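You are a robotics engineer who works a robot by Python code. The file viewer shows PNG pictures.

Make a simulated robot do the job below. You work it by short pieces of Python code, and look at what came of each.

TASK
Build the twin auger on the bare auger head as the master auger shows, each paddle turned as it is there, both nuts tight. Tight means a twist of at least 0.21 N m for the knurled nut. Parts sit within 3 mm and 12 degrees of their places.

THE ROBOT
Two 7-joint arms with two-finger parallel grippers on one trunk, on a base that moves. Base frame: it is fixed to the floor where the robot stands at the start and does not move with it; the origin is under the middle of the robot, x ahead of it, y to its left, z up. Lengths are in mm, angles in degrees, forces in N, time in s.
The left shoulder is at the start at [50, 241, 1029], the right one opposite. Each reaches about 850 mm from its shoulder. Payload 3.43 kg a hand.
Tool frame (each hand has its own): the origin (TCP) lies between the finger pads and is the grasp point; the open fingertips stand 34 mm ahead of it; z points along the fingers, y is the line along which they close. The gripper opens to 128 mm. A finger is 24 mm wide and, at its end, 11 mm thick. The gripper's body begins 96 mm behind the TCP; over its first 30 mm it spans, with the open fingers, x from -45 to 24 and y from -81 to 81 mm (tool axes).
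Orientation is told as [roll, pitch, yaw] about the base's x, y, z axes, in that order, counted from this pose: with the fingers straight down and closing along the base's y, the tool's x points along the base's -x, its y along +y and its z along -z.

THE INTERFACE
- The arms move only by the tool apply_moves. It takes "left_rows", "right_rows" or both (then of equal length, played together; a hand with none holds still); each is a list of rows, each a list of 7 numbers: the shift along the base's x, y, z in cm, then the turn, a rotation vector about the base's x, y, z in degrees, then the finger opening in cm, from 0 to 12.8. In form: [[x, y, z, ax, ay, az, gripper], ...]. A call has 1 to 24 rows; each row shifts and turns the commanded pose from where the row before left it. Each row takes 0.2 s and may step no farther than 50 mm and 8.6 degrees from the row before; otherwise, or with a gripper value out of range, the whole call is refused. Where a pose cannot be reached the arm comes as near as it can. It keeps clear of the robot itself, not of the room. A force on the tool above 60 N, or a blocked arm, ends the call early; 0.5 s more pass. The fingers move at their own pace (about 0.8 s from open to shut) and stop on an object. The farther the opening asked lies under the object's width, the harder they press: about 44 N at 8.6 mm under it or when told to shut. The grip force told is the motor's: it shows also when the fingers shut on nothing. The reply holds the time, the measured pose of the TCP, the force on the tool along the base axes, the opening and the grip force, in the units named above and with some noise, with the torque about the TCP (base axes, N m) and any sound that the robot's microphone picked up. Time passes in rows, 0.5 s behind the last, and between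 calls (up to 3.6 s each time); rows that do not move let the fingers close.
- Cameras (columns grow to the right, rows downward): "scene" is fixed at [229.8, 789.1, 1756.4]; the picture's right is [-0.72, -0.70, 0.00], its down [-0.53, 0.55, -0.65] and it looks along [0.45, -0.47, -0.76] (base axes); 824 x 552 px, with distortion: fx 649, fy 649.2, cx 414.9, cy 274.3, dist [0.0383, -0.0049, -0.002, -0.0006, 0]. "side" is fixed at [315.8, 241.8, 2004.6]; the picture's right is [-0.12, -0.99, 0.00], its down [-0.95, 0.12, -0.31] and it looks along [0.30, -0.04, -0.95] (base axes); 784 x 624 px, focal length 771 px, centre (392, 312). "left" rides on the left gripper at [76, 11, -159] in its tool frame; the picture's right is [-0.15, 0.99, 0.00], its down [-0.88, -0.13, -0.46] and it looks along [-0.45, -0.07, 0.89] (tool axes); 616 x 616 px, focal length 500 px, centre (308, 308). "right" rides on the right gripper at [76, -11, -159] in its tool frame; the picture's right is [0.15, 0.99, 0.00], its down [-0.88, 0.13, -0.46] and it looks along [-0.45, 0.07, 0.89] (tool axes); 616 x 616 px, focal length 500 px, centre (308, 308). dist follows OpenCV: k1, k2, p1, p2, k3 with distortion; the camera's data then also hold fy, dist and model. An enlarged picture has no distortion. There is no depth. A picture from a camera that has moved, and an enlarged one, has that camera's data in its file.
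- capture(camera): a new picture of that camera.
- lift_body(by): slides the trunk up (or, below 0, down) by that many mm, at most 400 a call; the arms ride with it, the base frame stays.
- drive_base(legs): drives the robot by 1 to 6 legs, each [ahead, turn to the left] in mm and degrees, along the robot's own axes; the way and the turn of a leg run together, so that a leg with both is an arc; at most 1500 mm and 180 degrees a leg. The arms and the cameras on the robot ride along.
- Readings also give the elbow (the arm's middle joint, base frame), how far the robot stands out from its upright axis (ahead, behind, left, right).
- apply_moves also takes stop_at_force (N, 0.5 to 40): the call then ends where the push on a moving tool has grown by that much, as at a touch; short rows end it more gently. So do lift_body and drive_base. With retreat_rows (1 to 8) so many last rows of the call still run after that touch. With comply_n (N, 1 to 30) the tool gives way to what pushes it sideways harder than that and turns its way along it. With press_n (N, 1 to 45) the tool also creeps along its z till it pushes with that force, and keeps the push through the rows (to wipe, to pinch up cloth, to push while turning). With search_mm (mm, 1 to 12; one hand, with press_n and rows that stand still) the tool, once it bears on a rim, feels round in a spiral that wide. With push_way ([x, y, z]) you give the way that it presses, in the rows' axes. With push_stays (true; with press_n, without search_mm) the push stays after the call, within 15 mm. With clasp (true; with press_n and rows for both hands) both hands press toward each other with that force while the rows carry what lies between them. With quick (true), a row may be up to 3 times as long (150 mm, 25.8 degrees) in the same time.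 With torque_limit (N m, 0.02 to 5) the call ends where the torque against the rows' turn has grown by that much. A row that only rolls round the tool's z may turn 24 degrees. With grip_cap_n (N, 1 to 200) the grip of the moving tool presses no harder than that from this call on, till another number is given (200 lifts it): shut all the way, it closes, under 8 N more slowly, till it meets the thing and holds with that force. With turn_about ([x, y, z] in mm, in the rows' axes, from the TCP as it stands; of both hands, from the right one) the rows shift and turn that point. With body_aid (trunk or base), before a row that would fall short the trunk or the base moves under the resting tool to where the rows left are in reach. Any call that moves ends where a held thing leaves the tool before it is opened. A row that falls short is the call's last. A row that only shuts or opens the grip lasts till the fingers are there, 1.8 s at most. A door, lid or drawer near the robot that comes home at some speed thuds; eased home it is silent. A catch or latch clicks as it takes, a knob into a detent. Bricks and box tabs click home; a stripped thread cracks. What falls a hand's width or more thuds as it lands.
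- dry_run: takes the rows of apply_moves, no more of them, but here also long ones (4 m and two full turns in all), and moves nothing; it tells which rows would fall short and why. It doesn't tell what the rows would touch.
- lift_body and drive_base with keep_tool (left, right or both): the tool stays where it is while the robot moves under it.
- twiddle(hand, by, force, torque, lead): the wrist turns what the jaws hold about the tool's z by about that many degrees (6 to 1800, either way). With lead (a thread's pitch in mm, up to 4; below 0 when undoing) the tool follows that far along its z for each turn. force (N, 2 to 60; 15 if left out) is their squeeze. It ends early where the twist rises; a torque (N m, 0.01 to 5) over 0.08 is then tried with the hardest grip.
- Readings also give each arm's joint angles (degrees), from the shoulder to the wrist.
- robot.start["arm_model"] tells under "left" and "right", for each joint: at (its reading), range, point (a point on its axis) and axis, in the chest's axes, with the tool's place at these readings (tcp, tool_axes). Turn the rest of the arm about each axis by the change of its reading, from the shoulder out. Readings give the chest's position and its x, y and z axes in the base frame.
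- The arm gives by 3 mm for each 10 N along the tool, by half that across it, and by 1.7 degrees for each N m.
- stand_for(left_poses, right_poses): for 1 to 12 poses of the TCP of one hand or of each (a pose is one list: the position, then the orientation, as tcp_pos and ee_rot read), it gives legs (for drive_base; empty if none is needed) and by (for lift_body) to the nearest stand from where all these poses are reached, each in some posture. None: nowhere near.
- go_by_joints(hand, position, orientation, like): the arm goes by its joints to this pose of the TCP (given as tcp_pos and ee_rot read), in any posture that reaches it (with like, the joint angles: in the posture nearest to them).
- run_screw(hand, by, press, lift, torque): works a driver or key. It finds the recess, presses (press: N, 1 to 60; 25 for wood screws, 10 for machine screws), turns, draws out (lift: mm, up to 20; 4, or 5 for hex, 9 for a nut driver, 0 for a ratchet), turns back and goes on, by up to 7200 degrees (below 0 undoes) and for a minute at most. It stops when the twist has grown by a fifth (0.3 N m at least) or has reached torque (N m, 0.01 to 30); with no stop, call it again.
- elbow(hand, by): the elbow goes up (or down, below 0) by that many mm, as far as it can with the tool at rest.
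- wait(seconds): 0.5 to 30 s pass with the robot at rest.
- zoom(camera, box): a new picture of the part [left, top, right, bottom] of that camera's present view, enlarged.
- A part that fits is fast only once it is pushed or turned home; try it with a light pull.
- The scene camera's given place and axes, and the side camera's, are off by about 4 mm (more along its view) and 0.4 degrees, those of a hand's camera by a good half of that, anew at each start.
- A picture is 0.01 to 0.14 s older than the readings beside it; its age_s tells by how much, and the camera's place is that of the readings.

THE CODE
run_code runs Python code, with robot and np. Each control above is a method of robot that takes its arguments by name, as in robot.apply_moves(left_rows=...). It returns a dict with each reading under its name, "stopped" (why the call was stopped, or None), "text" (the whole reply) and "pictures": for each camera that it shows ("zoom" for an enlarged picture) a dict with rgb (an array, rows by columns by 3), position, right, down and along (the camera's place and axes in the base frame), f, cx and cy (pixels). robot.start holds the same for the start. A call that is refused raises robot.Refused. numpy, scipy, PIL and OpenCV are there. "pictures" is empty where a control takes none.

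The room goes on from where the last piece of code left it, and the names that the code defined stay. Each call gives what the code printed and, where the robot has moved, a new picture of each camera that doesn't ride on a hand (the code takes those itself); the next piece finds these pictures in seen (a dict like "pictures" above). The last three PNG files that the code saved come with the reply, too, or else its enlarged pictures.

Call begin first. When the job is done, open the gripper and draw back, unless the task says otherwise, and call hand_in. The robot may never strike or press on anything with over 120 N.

Request:
begin()

```text
The code runs in /workdir/runs/start0.
t: 0.0
left_tcp_pos: [378.9, 225.5, 1120.6]
left_ee_rot: [0.0, 0.0, 0.1]
left_contact_force: [0.4, 0.0, -0.5]
left_wrist_torque: [-0.02, 0.0, -0.01]
left_finger_gap: 128.3
left_gripper_force: 0.1
left_joint angles: [140.5, 41.2, -98.2, 88.6, 129.2, -115.2, 53.8]
left_elbow: [208.2, 430.2, 1217.5]
right_tcp_pos: [297.7, -66.2, 1224.0]
right_ee_rot: [0.2, -0.1, -0.1]
right_contact_force: [-1.4, -0.7, -0.1]
right_wrist_torque: [-0.02, -0.03, 0.0]
right_finger_gap: 128.3
right_gripper_force: 0.0
right_joint angles: [160.7, 12.5, -108.2, 68.2, -24.7, 115.2, -120.3]
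right_elbow: [158.7, -290.7, 1318.9]
trunk travel left (down, up): [-200.0, 201.0]
robot x, y, heading: [-2.6, -1.4, -0.0]
stands out: [426.0, 280.0, 497.0, 361.0]
chest position: [0.1, -0.8, 1028.5]
chest axes: [[1.0, 0.0, 0.0], [0.0, 1.0, 0.0], [0.0, 0.0, 1.0]]
at 0 s; pictures: scene, side
```

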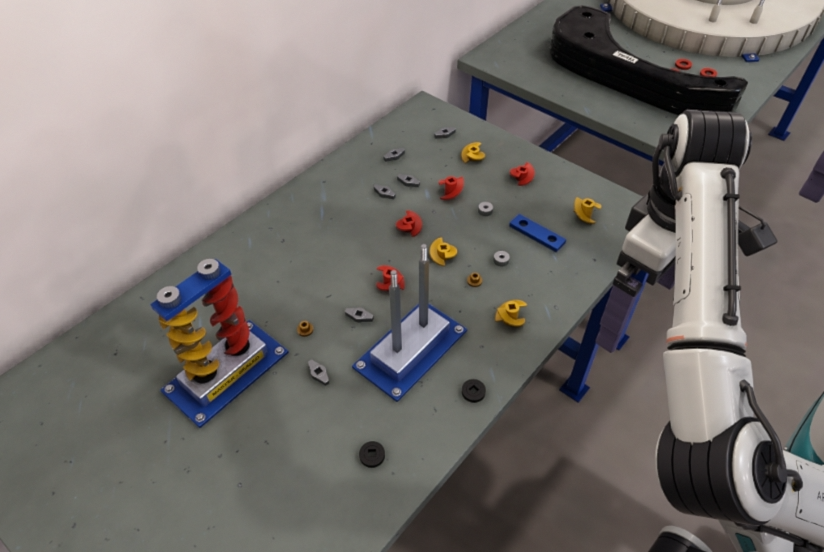

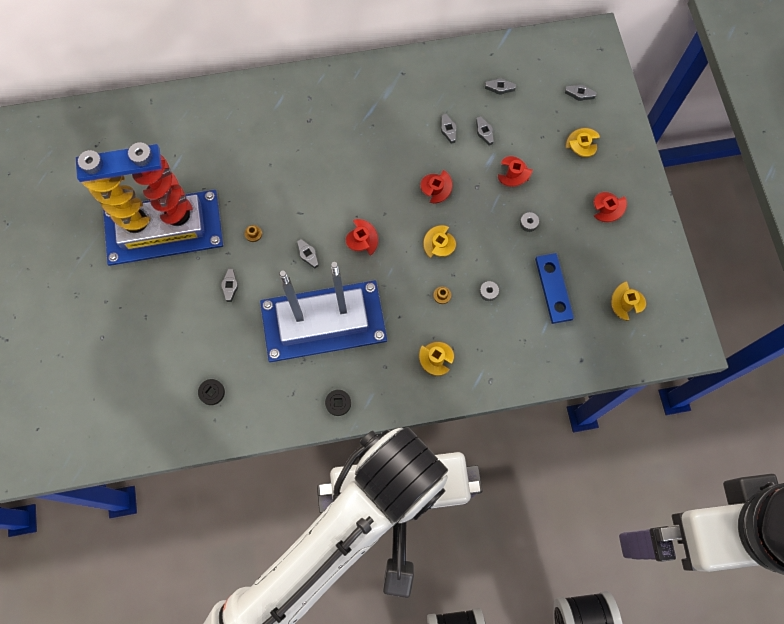

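```python
import json, os
from PIL import Image
print(robot.start.keys())
print({k:v for k,v in robot.start.items() if k not in('pictures','text')})
def save(p,name):
    Image.fromarray(np.asarray(p['rgb']).astype('uint8')).save(name)
r=robot.zoom(camera='scene',box=[140,240,310,430]); print(r['text']); print({k:v for k,v in r['pictures']['zoom'].items() if k!='rgb'}); save(r['pictures']['zoom'],'a.png')
r=robot.zoom(camera='side',box=[60,125,240,280]); save(r['pictures']['zoom'],'b.png')
r=robot.zoom(camera='side',box=[240,230,420,380]); save(r['pictures']['zoom'],'c.png')
```

```text
dict_keys(['stopped', 'text', 't', 'left_tcp_pos', 'left_ee_rot', 'left_contact_force', 'left_wrist_torque', 'left_finger_gap', 'left_gripper_force', 'left_joint angles', 'left_elbow', 'right_tcp_pos', 'right_ee_rot', 'right_contact_force', 'right_wrist_torque', 'right_finger_gap', 'right_gripper_force', 'right_joint angles', 'right_elbow', 'trunk travel left (down, up)', 'robot x, y, heading', 'stands out', 'chest position', 'chest axes', 'pictures', 'arm_model'])
{'stopped': None, 't': 0.0, 'left_tcp_pos': [378.9, 225.5, 1120.6], 'left_ee_rot': [0.0, 0.0, 0.1], 'left_contact_force': [0.4, 0.0, -0.5], 'left_wrist_torque': [-0.02, 0.0, -0.01], 'left_finger_gap': 128.3, 'left_gripper_force': 0.1, 'left_joint angles': [140.5, 41.2, -98.2, 88.6, 129.2, -115.2, 53.8], 'left_elbow': [208.2, 430.2, 1217.5], 'right_tcp_pos': [297.7, -66.2, 1224.0], 'right_ee_rot': [0.2, -0.1, -0.1], 'right_contact_force': [-1.4, -0.7, -0.1], 'right_wrist_torque': [-0.02, -0.03, 0.0], 'right_finger_gap': 128.3, 'right_gripper_force': 0.0, 'right_joint angles': [160.7, 12.5, -108.2, 68.2, -24.7, 115.2, -120.3], 'right_elbow': [158.7, -290.7, 1318.9], 'trunk travel left (down, up)': [-200.0, 201.0], 'robot x, y, heading':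 [-2.6, -1.4, -0.0], 'stands out': [426.0, 280.0, 497.0, 361.0], 'chest position': [0.1, -0.8, 1028.5], 'chest axes': [[1.0, 0.0, 0.0], [0.0, 1.0, 0.0], [0.0, 0.0, 1.0]], 'arm_model': {'left': {'at': [140.53, 41.16, -98.21, 88.62, 129.17, -115.17, 53.79], 'range': [[-66.0, 170.0], [-23.0, 147.0], [-147.0, 147.0], [2.0, 144.0], [-164.0, 164.0], [-115.0, 115.0], [-172.0, 172.0]], 'point': [[50.0, 176.8, 0.0], [50.0, 241.2, 0.0], [94.5, 302.4, 54.0], [208.8, 430.3, 188.4], [269.6, 373.8, 240.7], [378.9, 225.1, 327.6], [378.9, 225.1, 272.6]], 'axis': [[0.0, -1.0, 0.0], [-0.772, 0.0, 0.6357], [-0.4786, -0.6582, -0.5811], [0.7043, 0.1076, -0.7018], [-0.5358, 0.729, -0.426], [-0.8059, -0.592, 0.0004], [-0.0001, 0.0009, 1.0]], 'slides': [False, False, False, False, False, False, False], 'tcp': [378.9, 224.9, 91.6], 'tool_axes': [[-1.0, -0.0016, -0.0001], [-0.0016, 1.0, -0.0009], [0.0001, -0.0009, -1.0]]}, 'right': {'at': [160.7, 12.5, -108.25, 68.21, -24.66, 115.16, -120.3], 'range': [[-66.0, 170.0], [-23.0, 147.0], [-147.0, 147.0], [2.0, 144.0], [-164.0, 164.0], [-115.0, 115.0], [-172.0, 172.0]], 'point': [[50.0, -176.7, 0.0], [50.0, -241.1, 0.0], [80.0, -261.3, 85.7], [157.3, -289.7, 287.5], [204.5, -225.7, 344.8], [297.8, -66.5, 431.7], [297.8, -66.4, 376.7]], 'axis': [[0.0, -1.0, 0.0], [0.9438, 0.0, -0.3305], [0.3226, -0.2165, 0.9214], [-0.8739, 0.3057, 0.3778], [0.4573, 0.7806, 0.4261], [-0.8629, 0.5053, 0.0004], [0.0001, 0.0011, -1.0]], 'slides': [False, False, False, False, False, False, False], 'tcp': [297.8, -66.2, 195.7], 'tool_axes': [[-1.0, 0.0009, -0.0001], [0.0009, 1.0, 0.0011], [0.0001, 0.0011, -1.0]]}}}
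2.90 times; it has an f, cx and cy of its own
{'position': array([ 229.8,  789.1, 1756.4]), 'right': array([-0.7189, -0.6952,  0.    ]), 'down': array([-0.5273,  0.5453, -0.6516]), 'along': array([ 0.4529, -0.4684, -0.7586]), 'f': 1880.8, 'cx': 958.9, 'cy': 98.9, 'age_s': 0.032}
at 0 s; pictures: a.png, b.png, c.png
```

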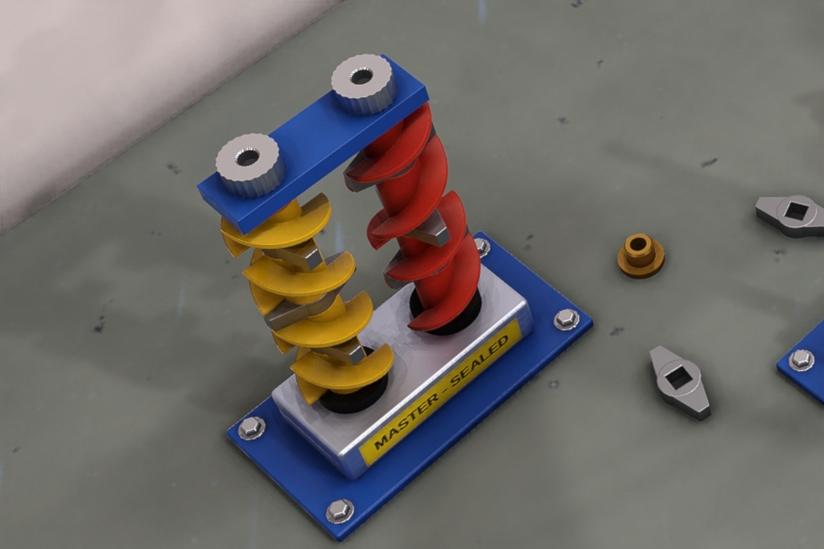

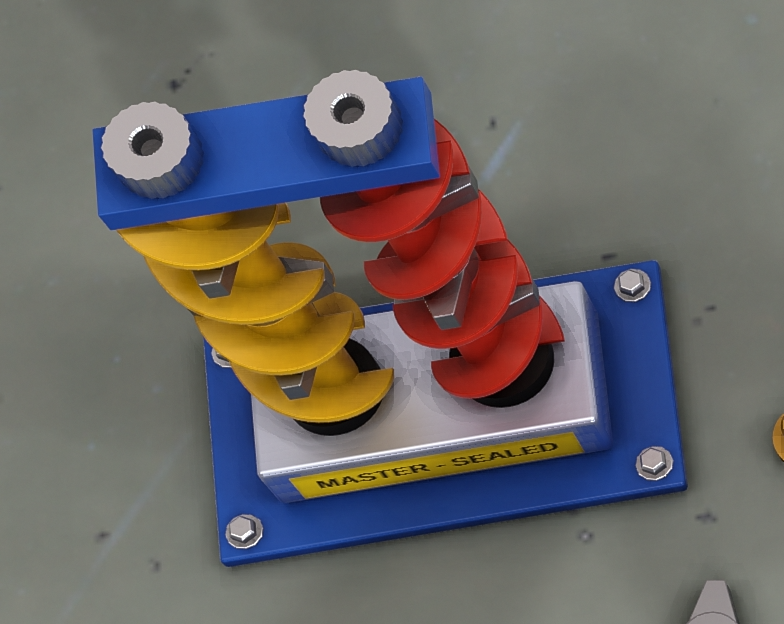

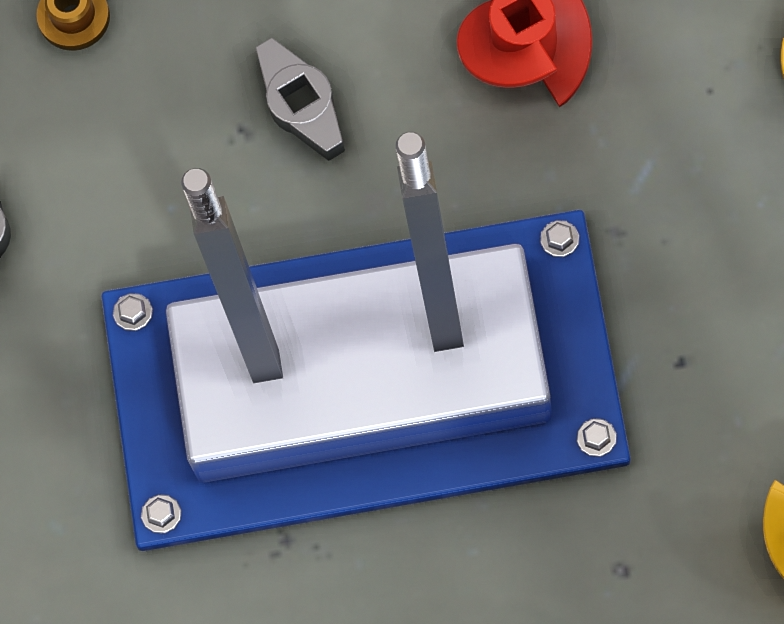

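```python
r=robot.zoom(camera='side',box=[410,60,620,220]); save(r['pictures']['zoom'],'a.png')
r=robot.zoom(camera='side',box=[410,200,660,390]); save(r['pictures']['zoom'],'b.png')
r=robot.zoom(camera='side',box=[180,210,400,430]); save(r['pictures']['zoom'],'c.png')
```

```text
at 0 s; pictures: a.png, b.png, c.png
```

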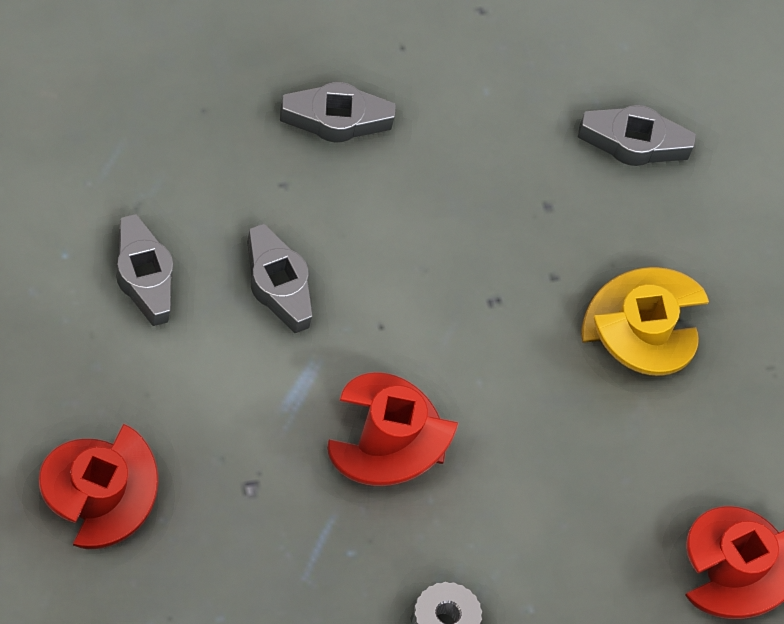

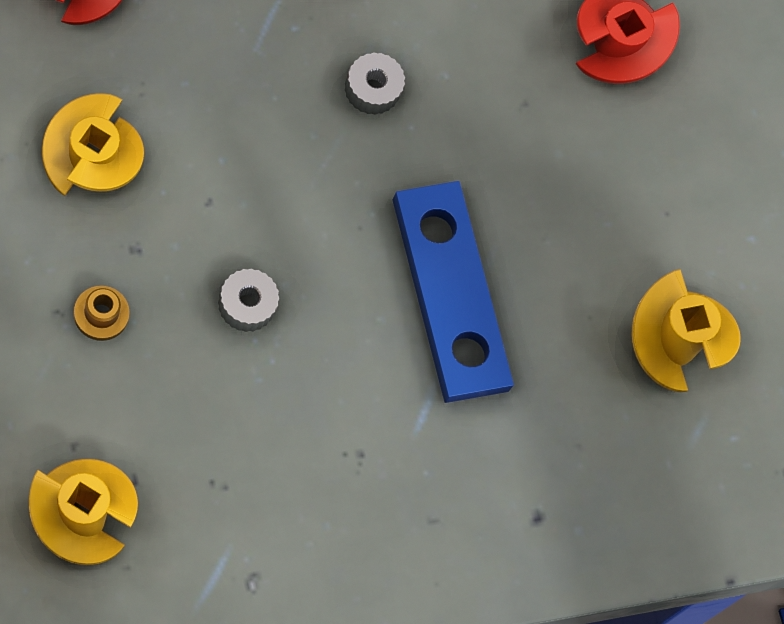

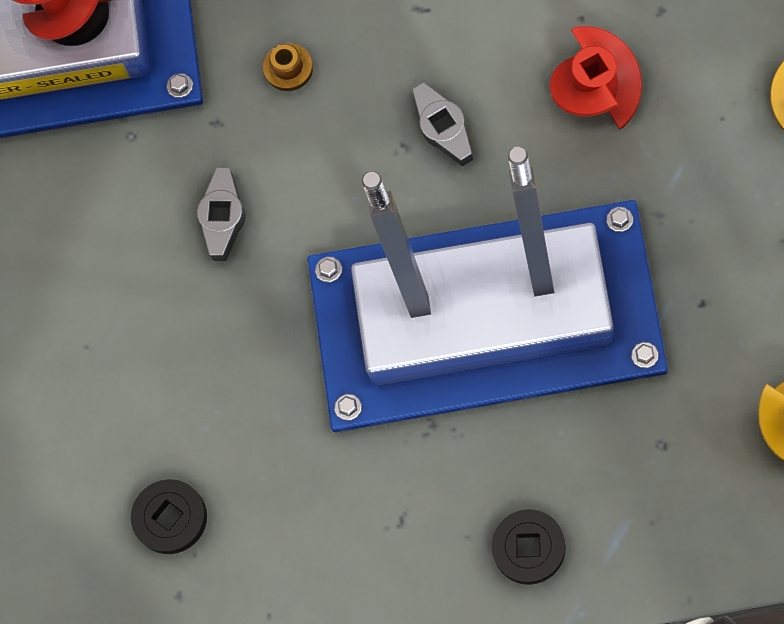

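```python
r=robot.zoom(camera='scene',box=[360,120,620,290]); save(r['pictures']['zoom'],'a.png')
r=robot.zoom(camera='scene',box=[280,230,550,410]); save(r['pictures']['zoom'],'b.png')
r=robot.zoom(camera='scene',box=[140,270,280,390]); save(r['pictures']['zoom'],'c.png')
```

```text
at 0 s; pictures: a.png, b.png, c.png
```

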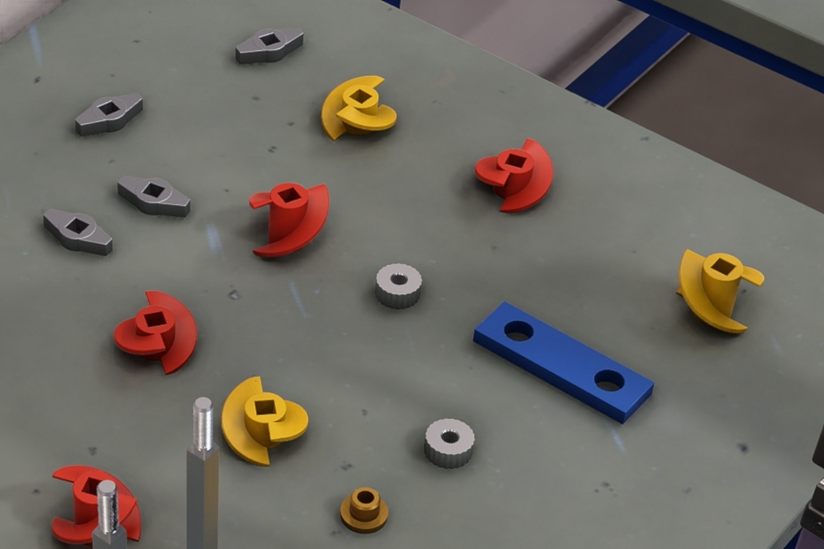

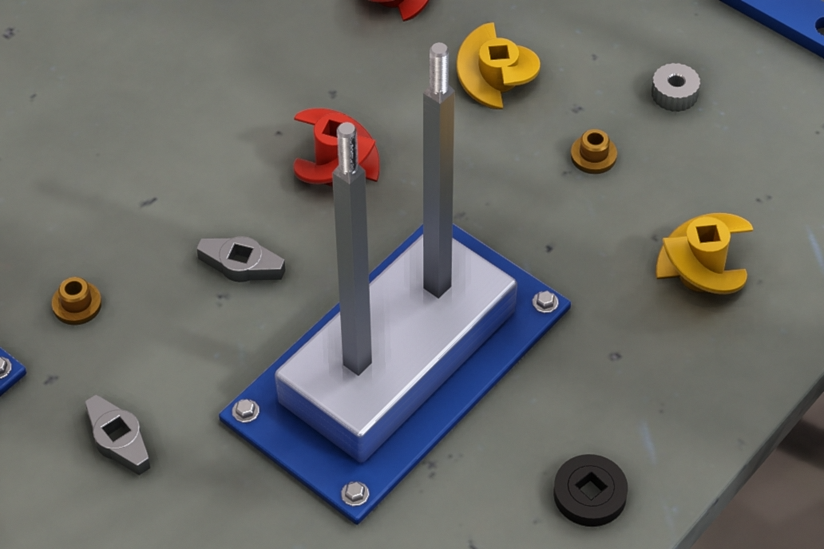

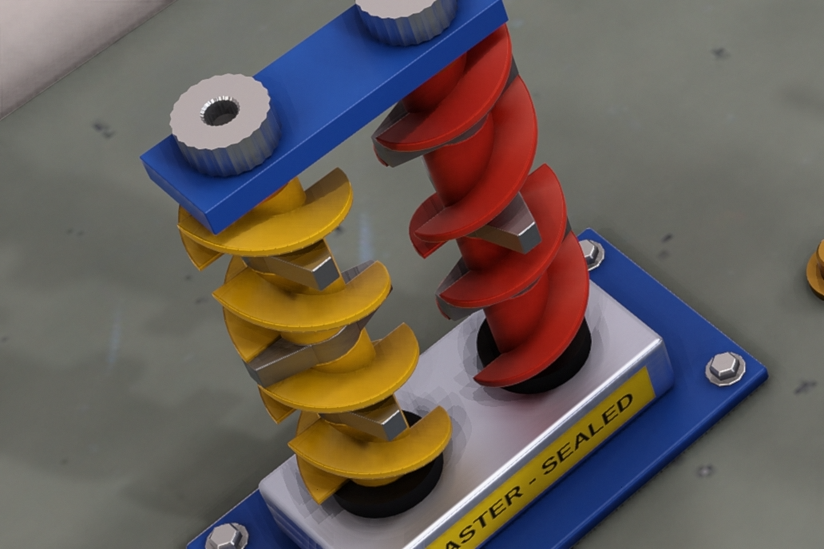

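```python
import cv2
from scipy.spatial.transform import Rotation as Rot
S0=robot.start['pictures']
for k in S0: print(k,{a:b for a,b in S0[k].items() if a!='rgb'})
def ray(p,u,v):
    if 'dist' in p and p['dist'] is not None:
        K=np.array([[p['f'],0,p['cx']],[0,p.get('fy',p['f']),p['cy']],[0,0,1]])
        x,y=cv2.undistortPoints(np.array([[[u,v]]],float),K,np.array(p['dist'],float))[0,0]
    else:
        x=(u-p['cx'])/p['f'];y=(v-p['cy'])/p['f']
    d=np.array(p['along'])+x*np.array(p['right'])+y*np.array(p['down'])
    return np.array(p['position'],float),d/np.linalg.norm(d)
def tri(*obs):
    A=np.zeros((3,3));b=np.zeros(3);rs=[]
    for p,u,v in obs:
        o,d=ray(p,u,v);M=np.eye(3)-np.outer(d,d);A+=M;b+=M@o;rs.append((o,M))
    X=np.linalg.solve(A,b)
    return X,[round(float(np.linalg.norm(M@(X-o))),1) for o,M in rs]
def onz(p,u,v,z):
    o,d=ray(p,u,v);return o+d*(z-o[2])/d[2]
def proj(p,X):
    X=np.asarray(X,float)-np.array(p['position']);z=X@np.array(p['along'])
    return np.stack([p['cx']+p['f']*(X@np.array(p['right']))/z,p['cy']+p['f']*(X@np.array(p['down']))/z],-1)
np.set_printoptions(precision=2,suppress=True,linewidth=160)
pts={'mnutY':((168,294),(89,159)),'mnutR':((208,266),(139,151)),'shaftL':((394,272),(283,273)),'shaftR':((424,246),(335,264)),
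'disc1':((372,452),(211,391)),'disc2':((473,389),(338,402)),'bush1':((305,324),(253,230)),'bush2':((475,275),(443,292)),
'nut1':((502,256),(489,289)),'nut2':((485,207),(530,220)),'pad1':((318,370),(230,284)),'pad2':((359,313),(307,252)),
'pad3':((384,190),(449,127)),'pad4':((408,179),(485,129)),'pad5':((394,153),(500,85)),'pad6':((444,132),(580,91)),
'r1':((389,272),(361,234)),'r2':((408,218),(435,184)),'r3':((451,181),(516,167)),'r4':((522,170),(611,203)),
'y1':((444,247),(440,239)),'y2':((512,306),(437,355)),'y3':((473,150),(585,139)),'y4':((588,202),(631,298)),
'brh1':((523,222),(550,267)),'brh2':((552,238),(560,307)),'boltA':((398,392),(274,353)),'boltB':((460,329),(379,335)),'boltC':((362,364),(268,305))}
P={}
for k,(a,b) in pts.items():
    X,e=tri((S0['scene'],*a),(S0['side'],*b));P[k]=X;print(k,X,e)
```

```text
scene {'position': array([ 229.8,  789.1, 1756.4]), 'right': array([-0.7189, -0.6952,  0.    ]), 'down': array([-0.5273,  0.5453, -0.6516]), 'along': array([ 0.4529, -0.4684, -0.7586]), 'f': 649.0, 'cx': 414.9, 'cy': 274.3, 'fy': 649.2, 'dist': array([ 0.0383, -0.0049, -0.002 , -0.0006,  0.    ]), 'model': 'radial', 'age_s': 0.032}
right {'position': array([ 222.5,  -77.1, 1382.5]), 'right': array([-0.1453,  0.9894,  0.002 ]), 'down': array([0.8807, 0.1285, 0.4559]), 'along': array([ 0.4508,  0.068 , -0.8901]), 'f': 500.5, 'cx': 308.0, 'cy': 308.0, 'age_s': 0.035}
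left {'position': array([ 303.1,  236.7, 1280.4]), 'right': array([1.453e-01, 9.894e-01, 2.000e-04]), 'down': array([ 0.8799, -0.1294,  0.4571]), 'along': array([ 0.4523, -0.0662, -0.8894]), 'f': 500.5, 'cx': 308.0, 'cy': 308.0, 'age_s': 0.04}
side {'position': array([ 315.8,  241.8, 2004.6]), 'right': array([-0.1209, -0.9927,  0.    ]), 'down': array([-0.9453,  0.1151, -0.3052]), 'along': array([ 0.3029, -0.0369, -0.9523]), 'f': 771.0, 'cx': 392.0, 'cy': 312.0, 'age_s': 0.042}
mnutY [ 912.79  608.64 1010.07] [2.8, 2.8]
mnutR [ 916.8   536.56 1010.57] [2.8, 2.8]
shaftL [ 705.69  345.15 1006.61] [1.9, 1.9]
shaftR [ 711.07  272.68 1004.96] [1.7, 1.7]
disc1 [607.24 501.79 770.85] [2.6, 2.6]
disc2 [565.26 298.93 769.8 ] [1.8, 1.8]
bush1 [881.35 414.29 774.96] [2.8, 2.8]
bush2 [728.29 104.39 779.26] [1.9, 1.9]
nut1 [723.86  26.23 777.47] [2.9, 2.9]
nut2 [844.66 -66.06 771.07] [1.8, 1.8]
pad1 [789.6  460.86 768.99] [2.2, 2.2]
pad2 [830.07 325.19 771.81] [3.1, 3.1]
pad3 [1046.14   47.38  768.34] [1.9, 1.9]
pad4 [1033.97  -17.24  768.02] [2.2, 2.2]
pad5 [1121.43  -59.07  769.86] [2.0, 2.0]
pad6 [1093.28 -205.22  766.18] [1.9, 1.9]
r1 [841.54 230.21 801.23] [1.0, 1.0]
r2 [924.15  92.17 793.62] [0.2, 0.2]
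r3 [934.41 -52.25 800.31] [2.0, 2.0]
r4 [ 855.28 -209.11  782.01] [1.3, 1.3]
y1 [820.18  96.55 787.02] [3.0, 3.0]
y2 [615.73 132.11 804.68] [1.0, 1.0]
y3 [ 987.05 -190.58  777.5 ] [1.6, 1.6]
y4 [ 672.29 -196.18  808.82] [0.4, 0.4]
brh1 [753.22 -83.54 774.83] [1.2, 1.2]
brh2 [679.9  -86.71 776.18] [1.3, 1.3]
boltA [656.76 394.8  771.33] [4.3, 4.3]
boltB [667.36 219.51 771.49] [3.4, 3.4]
boltC [742.53 398.88 770.95] [3.2, 3.2]
at 0 s; pictures: none, as the robot has not moved
```

```python
for uv in [(0,503),(727,370),(612,13),(0,106)]:
    print(onz(S0['side'],*uv,760))
for uv in [(572,428),(665,410),(110,515),(10,535)]:
    print('leg',onz(S0['side'],*uv,0))
save(S0['left'],'a.png');save(S0['right'],'b.png')
r=robot.zoom(camera='side',box=[380,380,784,624]); save(r['pictures']['zoom'],'c.png')
for pose in [[1121,-59,790,0,0,0],[1121,-59,790,0,-45,0],[1121,-59,790,0,-30,0],[708,272,900,0,0,0]]:
    try: print(pose,robot.stand_for(right_poses=[pose])['text'])
    except Exception as e: print(e)
```

```text
[473.44 842.76 760.  ]
[ 544.56 -344.69  760.  ]
[1263.49 -302.64  760.  ]
[1197.61  866.51  760.  ]
leg [ 581.78 -262.94    0.  ]
leg [ 598.84 -514.19    0.  ]
leg [506.48 933.83  -0.  ]
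leg [ 488.   1182.35    0.  ]
[1121, -59, 790, 0, 0, 0] legs: None
by: None
[1121, -59, 790, 0, -45, 0] legs: [[0.0, 14.0], [309.2, 0.0], [0.0, 16.0]]
by: 0.0
[1121, -59, 790, 0, -30, 0] legs: [[300.0, 0.0], [0.0, 60.0]]
by: 0.0
[708, 272, 900, 0, 0, 0] legs: [[0.0, 36.9], [375.0, 0.0], [0.0, -36.9]]
by: 0.0
at 0 s; pictures: scene, side, a.png, b.png, c.png
```

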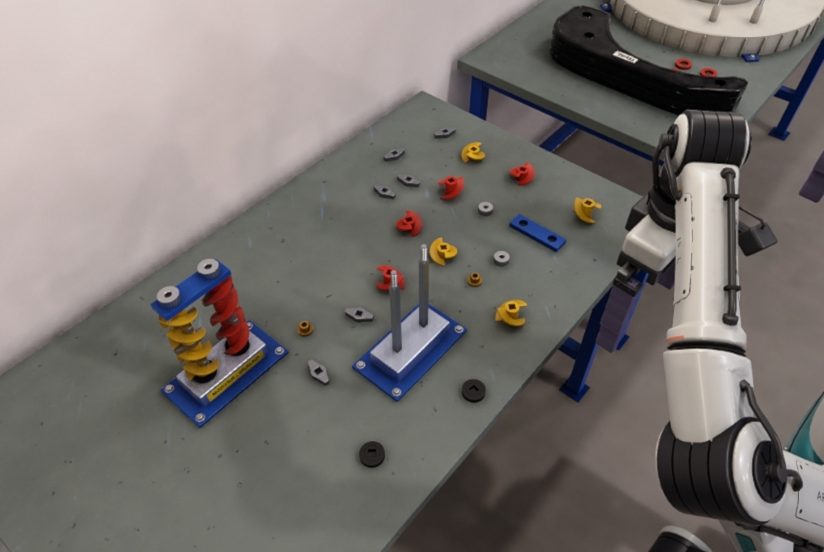

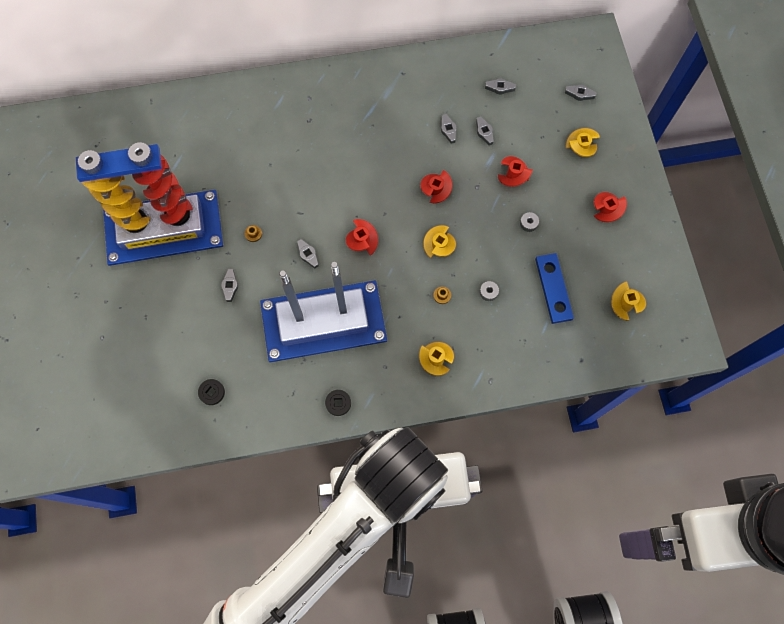

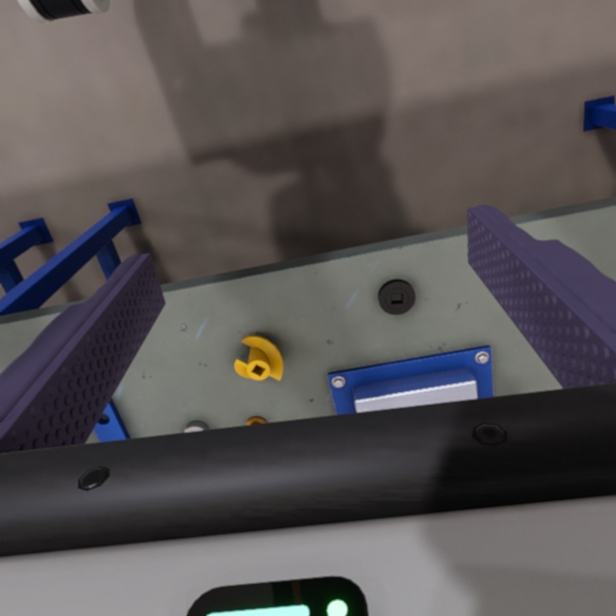

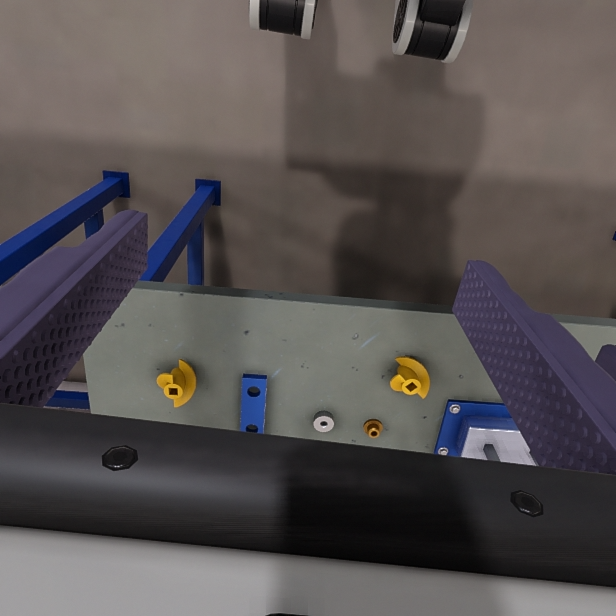

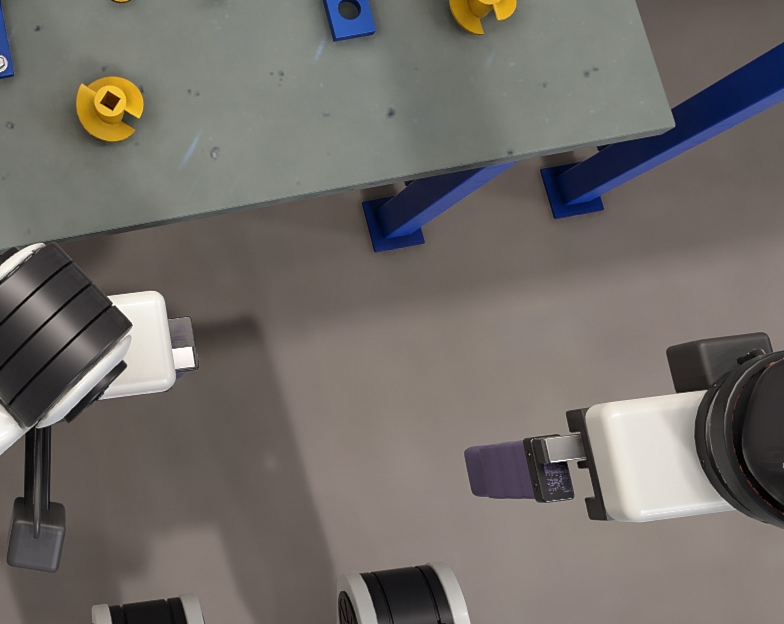

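```python
R0=np.diag([-1.,1,-1])
def RM(rpy): return Rot.from_euler('xyz',rpy,degrees=True).as_matrix()@R0
def RPY(R): return Rot.from_matrix(R@R0).as_euler('xyz',degrees=True)
ST=dict(robot.start)
GAP={'left':12.8,'right':12.8}
def upd(r):
    global ST
    if 'left_tcp_pos' in r: ST=r
    return r
def pose(h): return np.array(ST[h+'_tcp_pos'],float),RM(ST[h+'_ee_rot'])
def brief(h):
    print(h,'t',ST['t'],'p',ST[h+'_tcp_pos'],'r',ST[h+'_ee_rot'],'F',ST[h+'_contact_force'],'T',ST[h+'_wrist_torque'],'gap',ST[h+'_finger_gap'],'gf',ST[h+'_gripper_force'],'stop',ST.get('stopped'))
def mkrows(p0,Ra,p1,Rb,g,step=40,astep=7.5,nmin=1):
    dp=np.asarray(p1,float)-p0; rv=Rot.from_matrix(Rb@Ra.T).as_rotvec(degrees=True)
    n=int(max(nmin,np.ceil(np.linalg.norm(dp)/step),np.ceil(np.linalg.norm(rv)/astep)))
    return [[*map(float,dp/n/10),*map(float,rv/n),float(g)] for _ in range(n)]
def run(h,rows,**kw):
    for i in range(0,len(rows),24):
        r=upd(robot.apply_moves(**{h+'_rows':rows[i:i+24]},**kw))
        if r['stopped']: print('STOPPED:',r['stopped']);break
    return r
def move(h,p=None,R=None,g=None,step=40,astep=7.5,nmin=1,hold=0,**kw):
    p0,Ra=pose(h)
    if p is None:p=p0
    if R is None:R=Ra
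    R=np.asarray(R,float)
    if R.shape==(3,):R=RM(R)
    if g is not None:GAP[h]=g
    rows=mkrows(p0,Ra,p,R,GAP[h],step,astep,nmin)+[[0,0,0,0,0,0,GAP[h]]]*hold
    r=run(h,rows,**kw)
    p1,R1=pose(h)
    e=np.linalg.norm(p1-p);a=Rot.from_matrix(R1@R.T).magnitude()*57.3
    if (e>3 or a>2) and not r['stopped']: print('SHORT',round(e,1),round(a,1),r['text'])
    return r
def dry(h,p,R):
    p0,Ra=pose(h);R=np.asarray(R,float)
    if R.shape==(3,):R=RM(R)
    rows=mkrows(p0,Ra,p,R,GAP[h])
    if len(rows)>24: rows=mkrows(p0,Ra,p,R,GAP[h],1e4,1e4,24)
    return robot.dry_run(**{h+'_rows':rows})
def cap(c,name=None):
    r=robot.capture(camera=c);p=r['pictures'][c]
    if name: save(p,name)
    return p
def zm(c,box,name=None):
    p=robot.zoom(camera=c,box=[int(b) for b in box])['pictures']['zoom']
    if name: save(p,name)
    return p
print(dry('right',[330,-66,1224],[0,25,0])['text'])
r=move('right',[330,-66,1224],[0,25,0]);print(r['text']);print(r['pictures'].keys())
pb=cap('right','a.png');print({a:b for a,b in pb.items() if a!='rgb'})
```

```text
right hand would fall short: row 2, 3, 4 (row 2: joint 1, 6 at its end (1 is at the shoulder); short by 8.0 mm and 6.0 degrees; the last pose is in reach with the trunk moved by 100.0 mm; with body_aid the robot looks for a place from which the rows are in reach)
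SHORT 25.2 19.9 t: 1.0
left_tcp_pos: [378.9, 225.5, 1120.5]
left_ee_rot: [0.1, 0.0, 0.1]
left_contact_force: [-0.7, -0.1, 0.7]
left_wrist_torque: [0.0, 0.0, 0.01]
left_finger_gap: 128.3
left_gripper_force: 0.0
left_joint angles: [140.5, 41.1, -98.2, 88.6, 129.2, -115.2, 53.8]
left_elbow: [208.2, 430.2, 1217.5]
right_tcp_pos: [304.8, -66.2, 1224.6]
right_ee_rot: [0.2, 5.1, -0.1]
right_contact_force: [0.1, -0.6, 0.2]
right_wrist_torque: [-0.07, 0.01, 0.01]
right_finger_gap: 128.3
right_gripper_force: 0.0
right_joint angles: [169.4, 3.4, -133.5, 63.2, -6.8, 115.2, -136.7]
right_elbow: [120.4, -244.3, 1331.7]
right hand out of reach, approached as far as the arm can: row 2 (row 2: joint 1, 6 at its end (1 is at the shoulder); short by 8.0 mm and 6.0 degrees)
right joints allow a turn about the tool's z of: [300.0, -40.0]
trunk travel left (down, up): [-200.0, 201.0]
robot x, y, heading: [-2.6, -1.4, -0.0]
stands out: [426.0, 280.0, 497.0, 318.0]
chest position: [0.1, -0.7, 1028.5]
chest axes: [[1.0, 0.0, 0.0001], [0.0, 1.0, -0.0001], [-0.0001, 0.0001, 1.0]]
t: 1.0
left_tcp_pos: [378.9, 225.5, 1120.5]
left_ee_rot: [0.1, 0.0, 0.1]
left_contact_force: [-0.7, -0.1, 0.7]
left_wrist_torque: [0.0, 0.0, 0.01]
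left_finger_gap: 128.3
left_gripper_force: 0.0
left_joint angles: [140.5, 41.1, -98.2, 88.6, 129.2, -115.2, 53.8]
left_elbow: [208.2, 430.2, 1217.5]
right_tcp_pos: [304.8, -66.2, 1224.6]
right_ee_rot: [0.2, 5.1, -0.1]
right_contact_force: [0.1, -0.6, 0.2]
right_wrist_torque: [-0.07, 0.01, 0.01]
right_finger_gap: 128.3
right_gripper_force: 0.0
right_joint angles: [169.4, 3.4, -133.5, 63.2, -6.8, 115.2, -136.7]
right_elbow: [120.4, -244.3, 1331.7]
right hand out of reach, approached as far as the arm can: row 2 (row 2: joint 1, 6 at its end (1 is at the shoulder); short by 8.0 mm and 6.0 degrees)
right joints allow a turn about the tool's z of: [300.0, -40.0]
trunk travel left (down, up): [-200.0, 201.0]
robot x, y, heading: [-2.6, -1.4, -0.0]
stands out: [426.0, 280.0, 497.0, 318.0]
chest position: [0.1, -0.7, 1028.5]
chest axes: [[1.0, 0.0, 0.0001], [0.0, 1.0, -0.0001], [-0.0001, 0.0001, 1.0]]
dict_keys([])
{'position': array([ 242. ,  -78.1, 1388.6]), 'right': array([-0.15,  0.99,  0.02]), 'down': array([0.92, 0.13, 0.38]), 'along': array([ 0.37,  0.07, -0.93]), 'f': 500.5, 'cx': 308.0, 'cy': 308.0, 'age_s': 0.043}
at 1 s; pictures: scene, side, a.png
```

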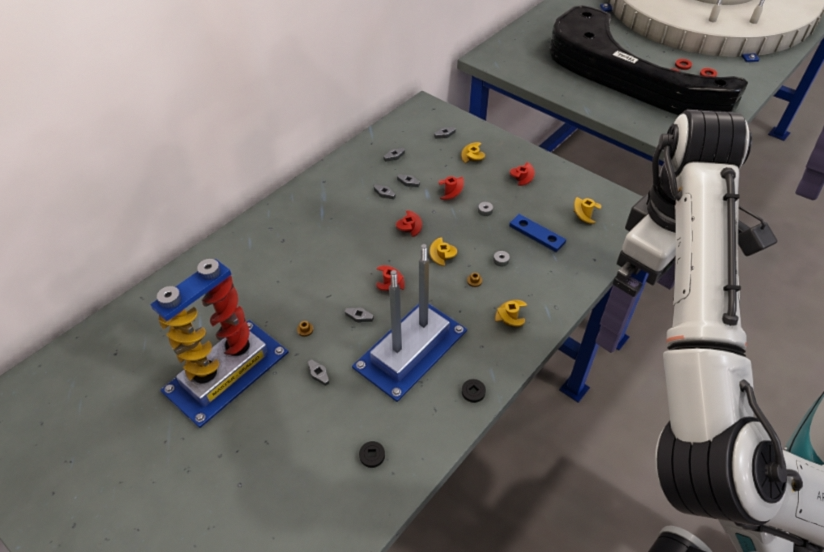

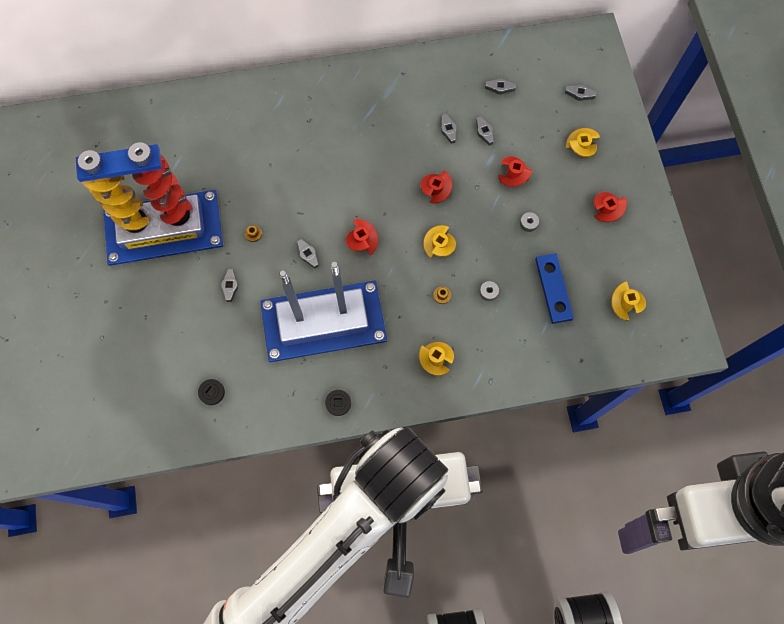

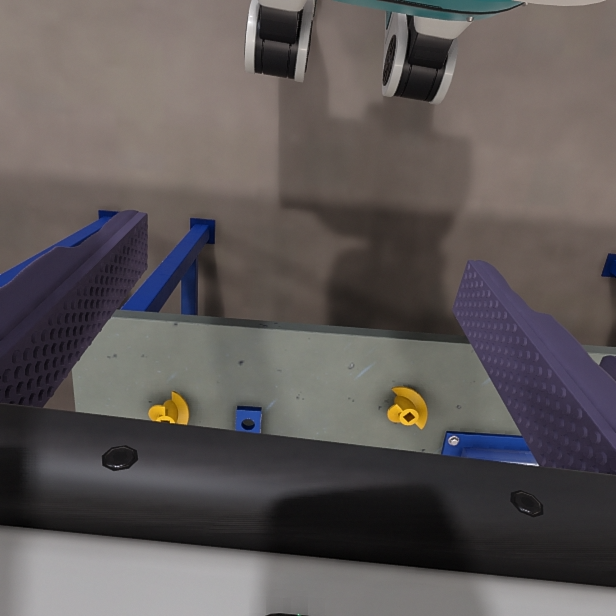

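```python
for tgt in [([380,-180,1000],[0,15,0]),([380,-200,950],[0,20,0]),([380,-220,900],[0,25,0])]:
    print(tgt,dry('right',*tgt)['text'])
print(onz(pb,420,100,80),onz(pb,278,80,80))
```

```text
([380, -180, 1000], [0, 15, 0]) every row is in reach
([380, -200, 950], [0, 20, 0]) every row is in reach
([380, -220, 900], [0, 25, 0]) every row is in reach
[186.88 211.73  80.  ] [ 193.53 -133.91   80.  ]
at 1 s; pictures: scene, side
```

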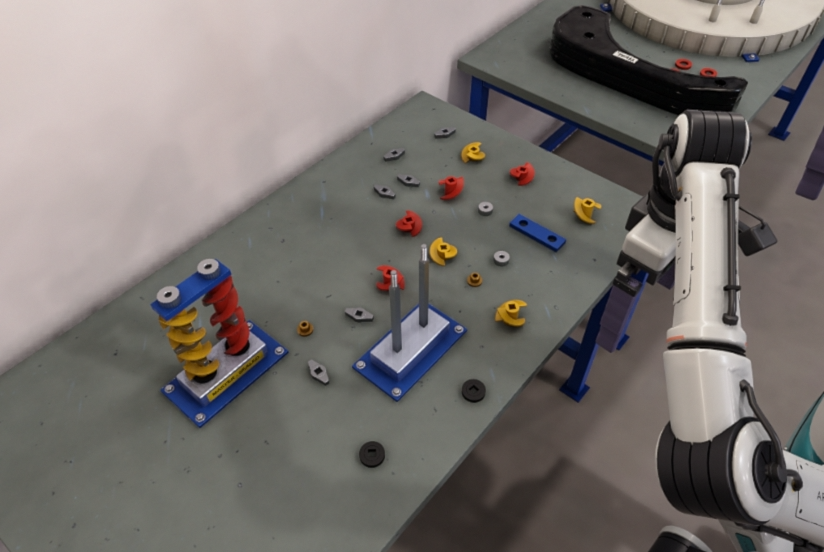

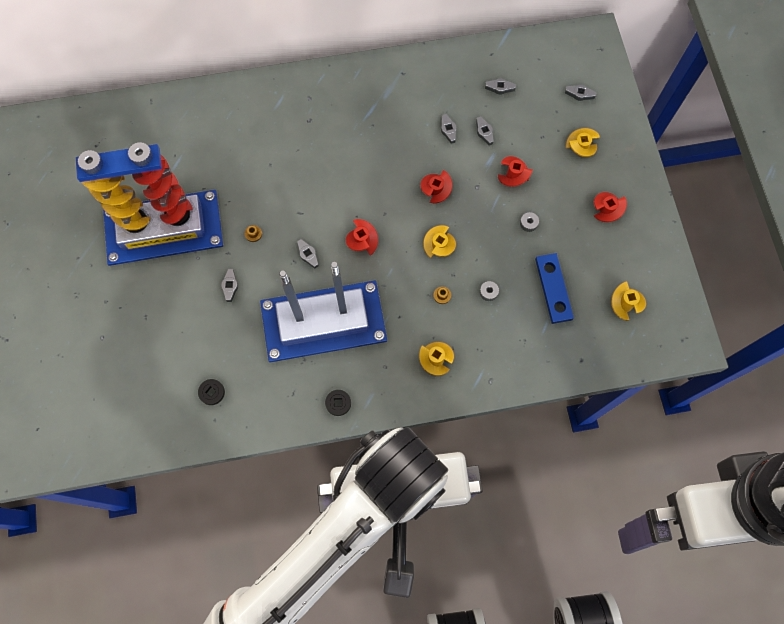

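```python
r=move('right',[380,-200,950],[0,20,0]);brief('right')
pb1=cap('right','a.png')
print(dry('right',[380,-200,850],[0,35,30])['text'])
r=move('right',[370,-200,880],[0,35,-25]);brief('right')
pb2=cap('right','b.png')
```

```text
right t 3.0 p [381.5, -201.0, 948.1] r [0.0, 20.3, 0.0] F [0.6, 0.8, -0.2] T [-0.03, 0.04, 0.06] gap 128.3 gf 0.0 stop None
every row is in reach
right t 4.2 p [368.4, -199.7, 882.3] r [0.0, 34.9, -25.0] F [1.1, 1.0, -1.4] T [-0.01, -0.03, -0.04] gap 128.3 gf 0.0 stop None
at 4 s; pictures: scene, side, a.png, b.png
```

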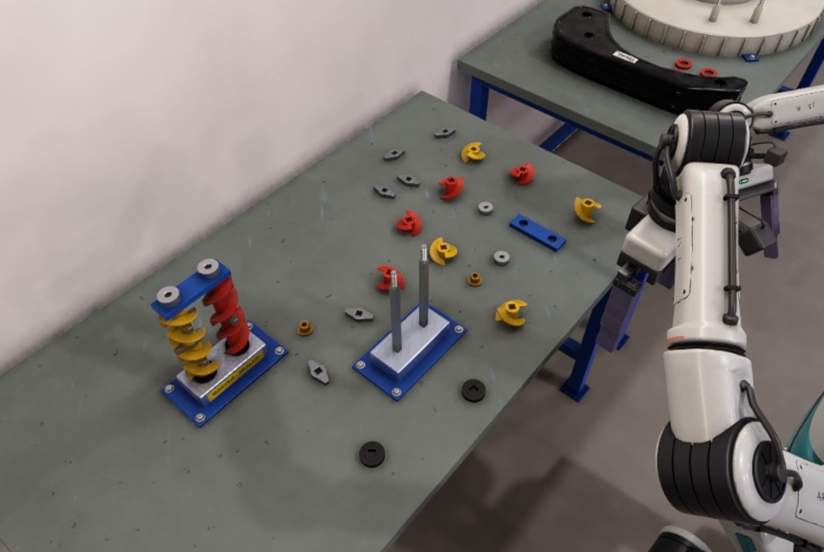

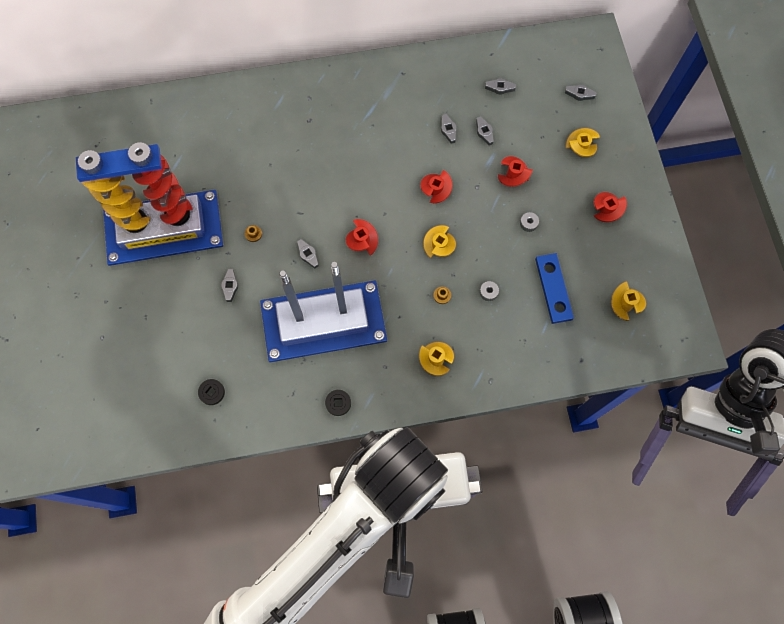

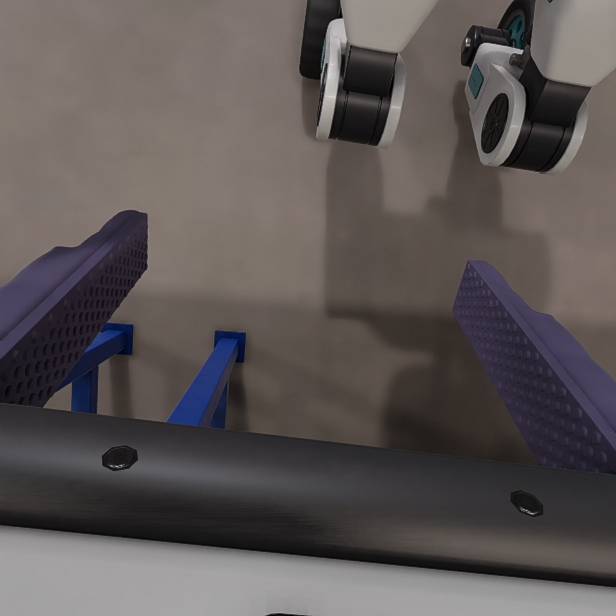

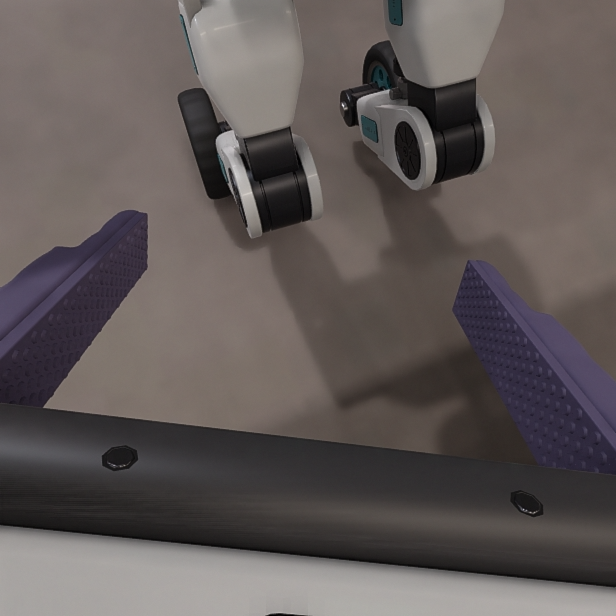

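```python
print(tri((pb1,355,142),(pb2,283,228)),tri((pb1,540,170),(pb2,458,178)),tri((pb1,400,53),(pb2,290,127)))
d=dry('right',[340,-200,860],[0,55,-35]);print(d['text'])
if 'every row' in d['text']:
    r=move('right',[340,-200,860],[0,55,-35]);brief('right')
    pb3=cap('right','a.png')
```

```text
(array([ 183.08, -123.12,  293.37]), [5.4, 5.4]) (array([146.6 , 258.46, 143.12]), [8.9, 8.9]) (array([ 88.61, -91.48, 423.36]), [1.8, 1.8])
every row is in reach
right t 5.1 p [339.2, -199.8, 859.7] r [-0.1, 55.1, -35.3] F [-0.5, -0.3, -0.9] T [0.02, 0.02, -0.02] gap 128.3 gf 0.0 stop None
at 5 s; pictures: scene, side, a.png
```

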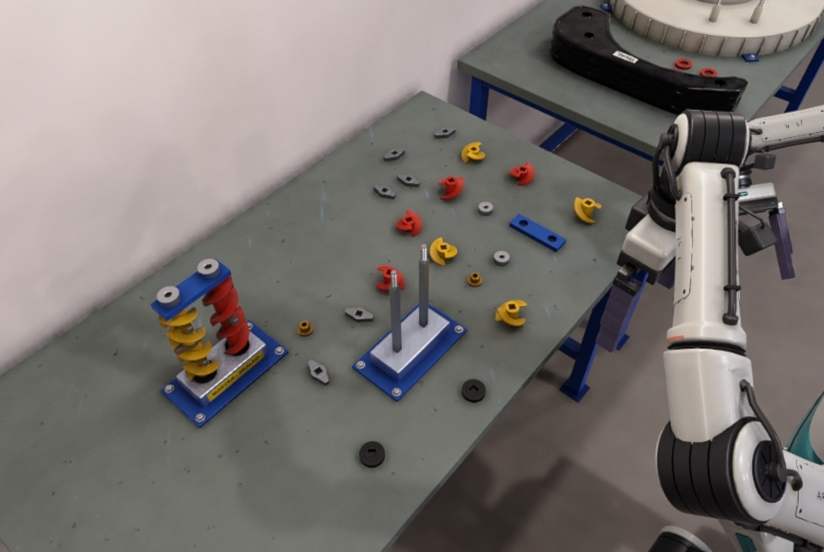

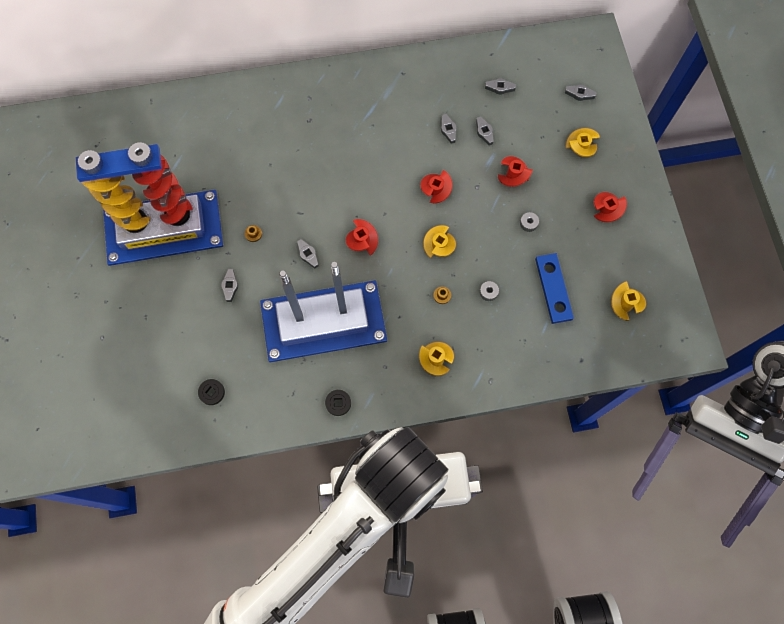

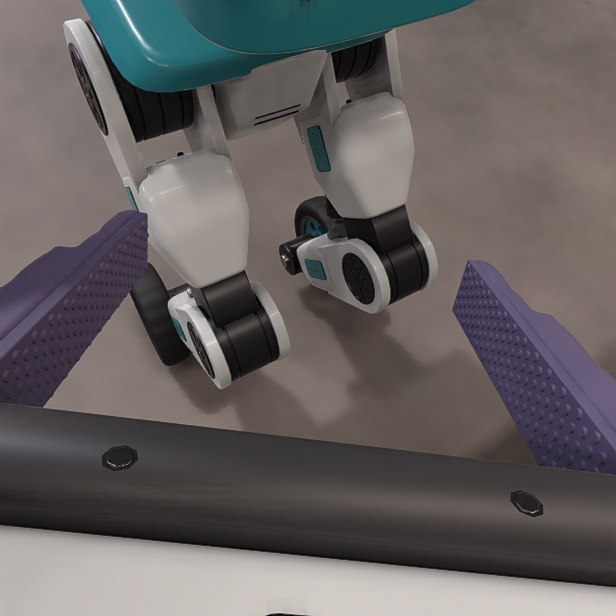

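```python
def xz(p,u,v):
    o,d=ray(p,u,v);return o[[0,2]],d[[0,2]]
for a,b in [((pb3,300,55),(pb,400,13)),((pb3,440,15),(pb,470,20))]:
    o1,d1=xz(*a);o2,d2=xz(*b);t=np.linalg.solve(np.c_[d1,-d2],o2-o1);print(o1+d1*t[0])
print(onz(pb,590,5,1000),onz(pb,590,5,1100))
r=move('right',[380,-200,950],[0,20,0]);r=move('right',[400,-150,1080],[0,-10,0]);brief('right')
```

```text
[136.43 781.87]
[131.08 778.66]
[ 150.53  108.89 1000.  ] [ 174.07   60.77 1100.  ]
SHORT 3.7 0.3 t: 8.2
left_tcp_pos: [378.9, 225.4, 1120.5]
left_ee_rot: [0.1, 0.0, 0.1]
left_contact_force: [-0.6, -0.6, 0.5]
left_wrist_torque: [0.02, -0.01, 0.0]
left_finger_gap: 128.3
left_gripper_force: 0.0
left_joint angles: [140.5, 41.2, -98.2, 88.8, 129.1, -115.1, 53.8]
left_elbow: [209.7, 432.9, 1214.3]
right_tcp_pos: [399.7, -153.1, 1078.0]
right_ee_rot: [0.1, -9.9, 0.2]
right_contact_force: [0.3, 0.2, -0.1]
right_wrist_torque: [0.0, 0.0, 0.0]
right_finger_gap: 128.3
right_gripper_force: 0.0
right_joint angles: [144.0, 35.1, -105.3, 98.8, -53.4, 96.1, -119.3]
right_elbow: [208.5, -402.3, 1237.6]
right joints allow a turn about the tool's z of: [310.0, -60.0]
trunk travel left (down, up): [-200.0, 201.0]
robot x, y, heading: [-2.6, -1.4, -0.0]
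stands out: [427.0, 280.0, 497.0, 471.0]
chest position: [0.1, -1.1, 1029.3]
chest axes: [[1.0, 0.0, 0.0001], [0.0, 1.0, 0.0001], [-0.0001, -0.0001, 1.0]]
right t 8.2 p [399.7, -153.1, 1078.0] r [0.1, -9.9, 0.2] F [0.3, 0.2, -0.1] T [0.0, 0.0, 0.0] gap 128.3 gf 0.0 stop None
at 8 s; pictures: scene, side
```

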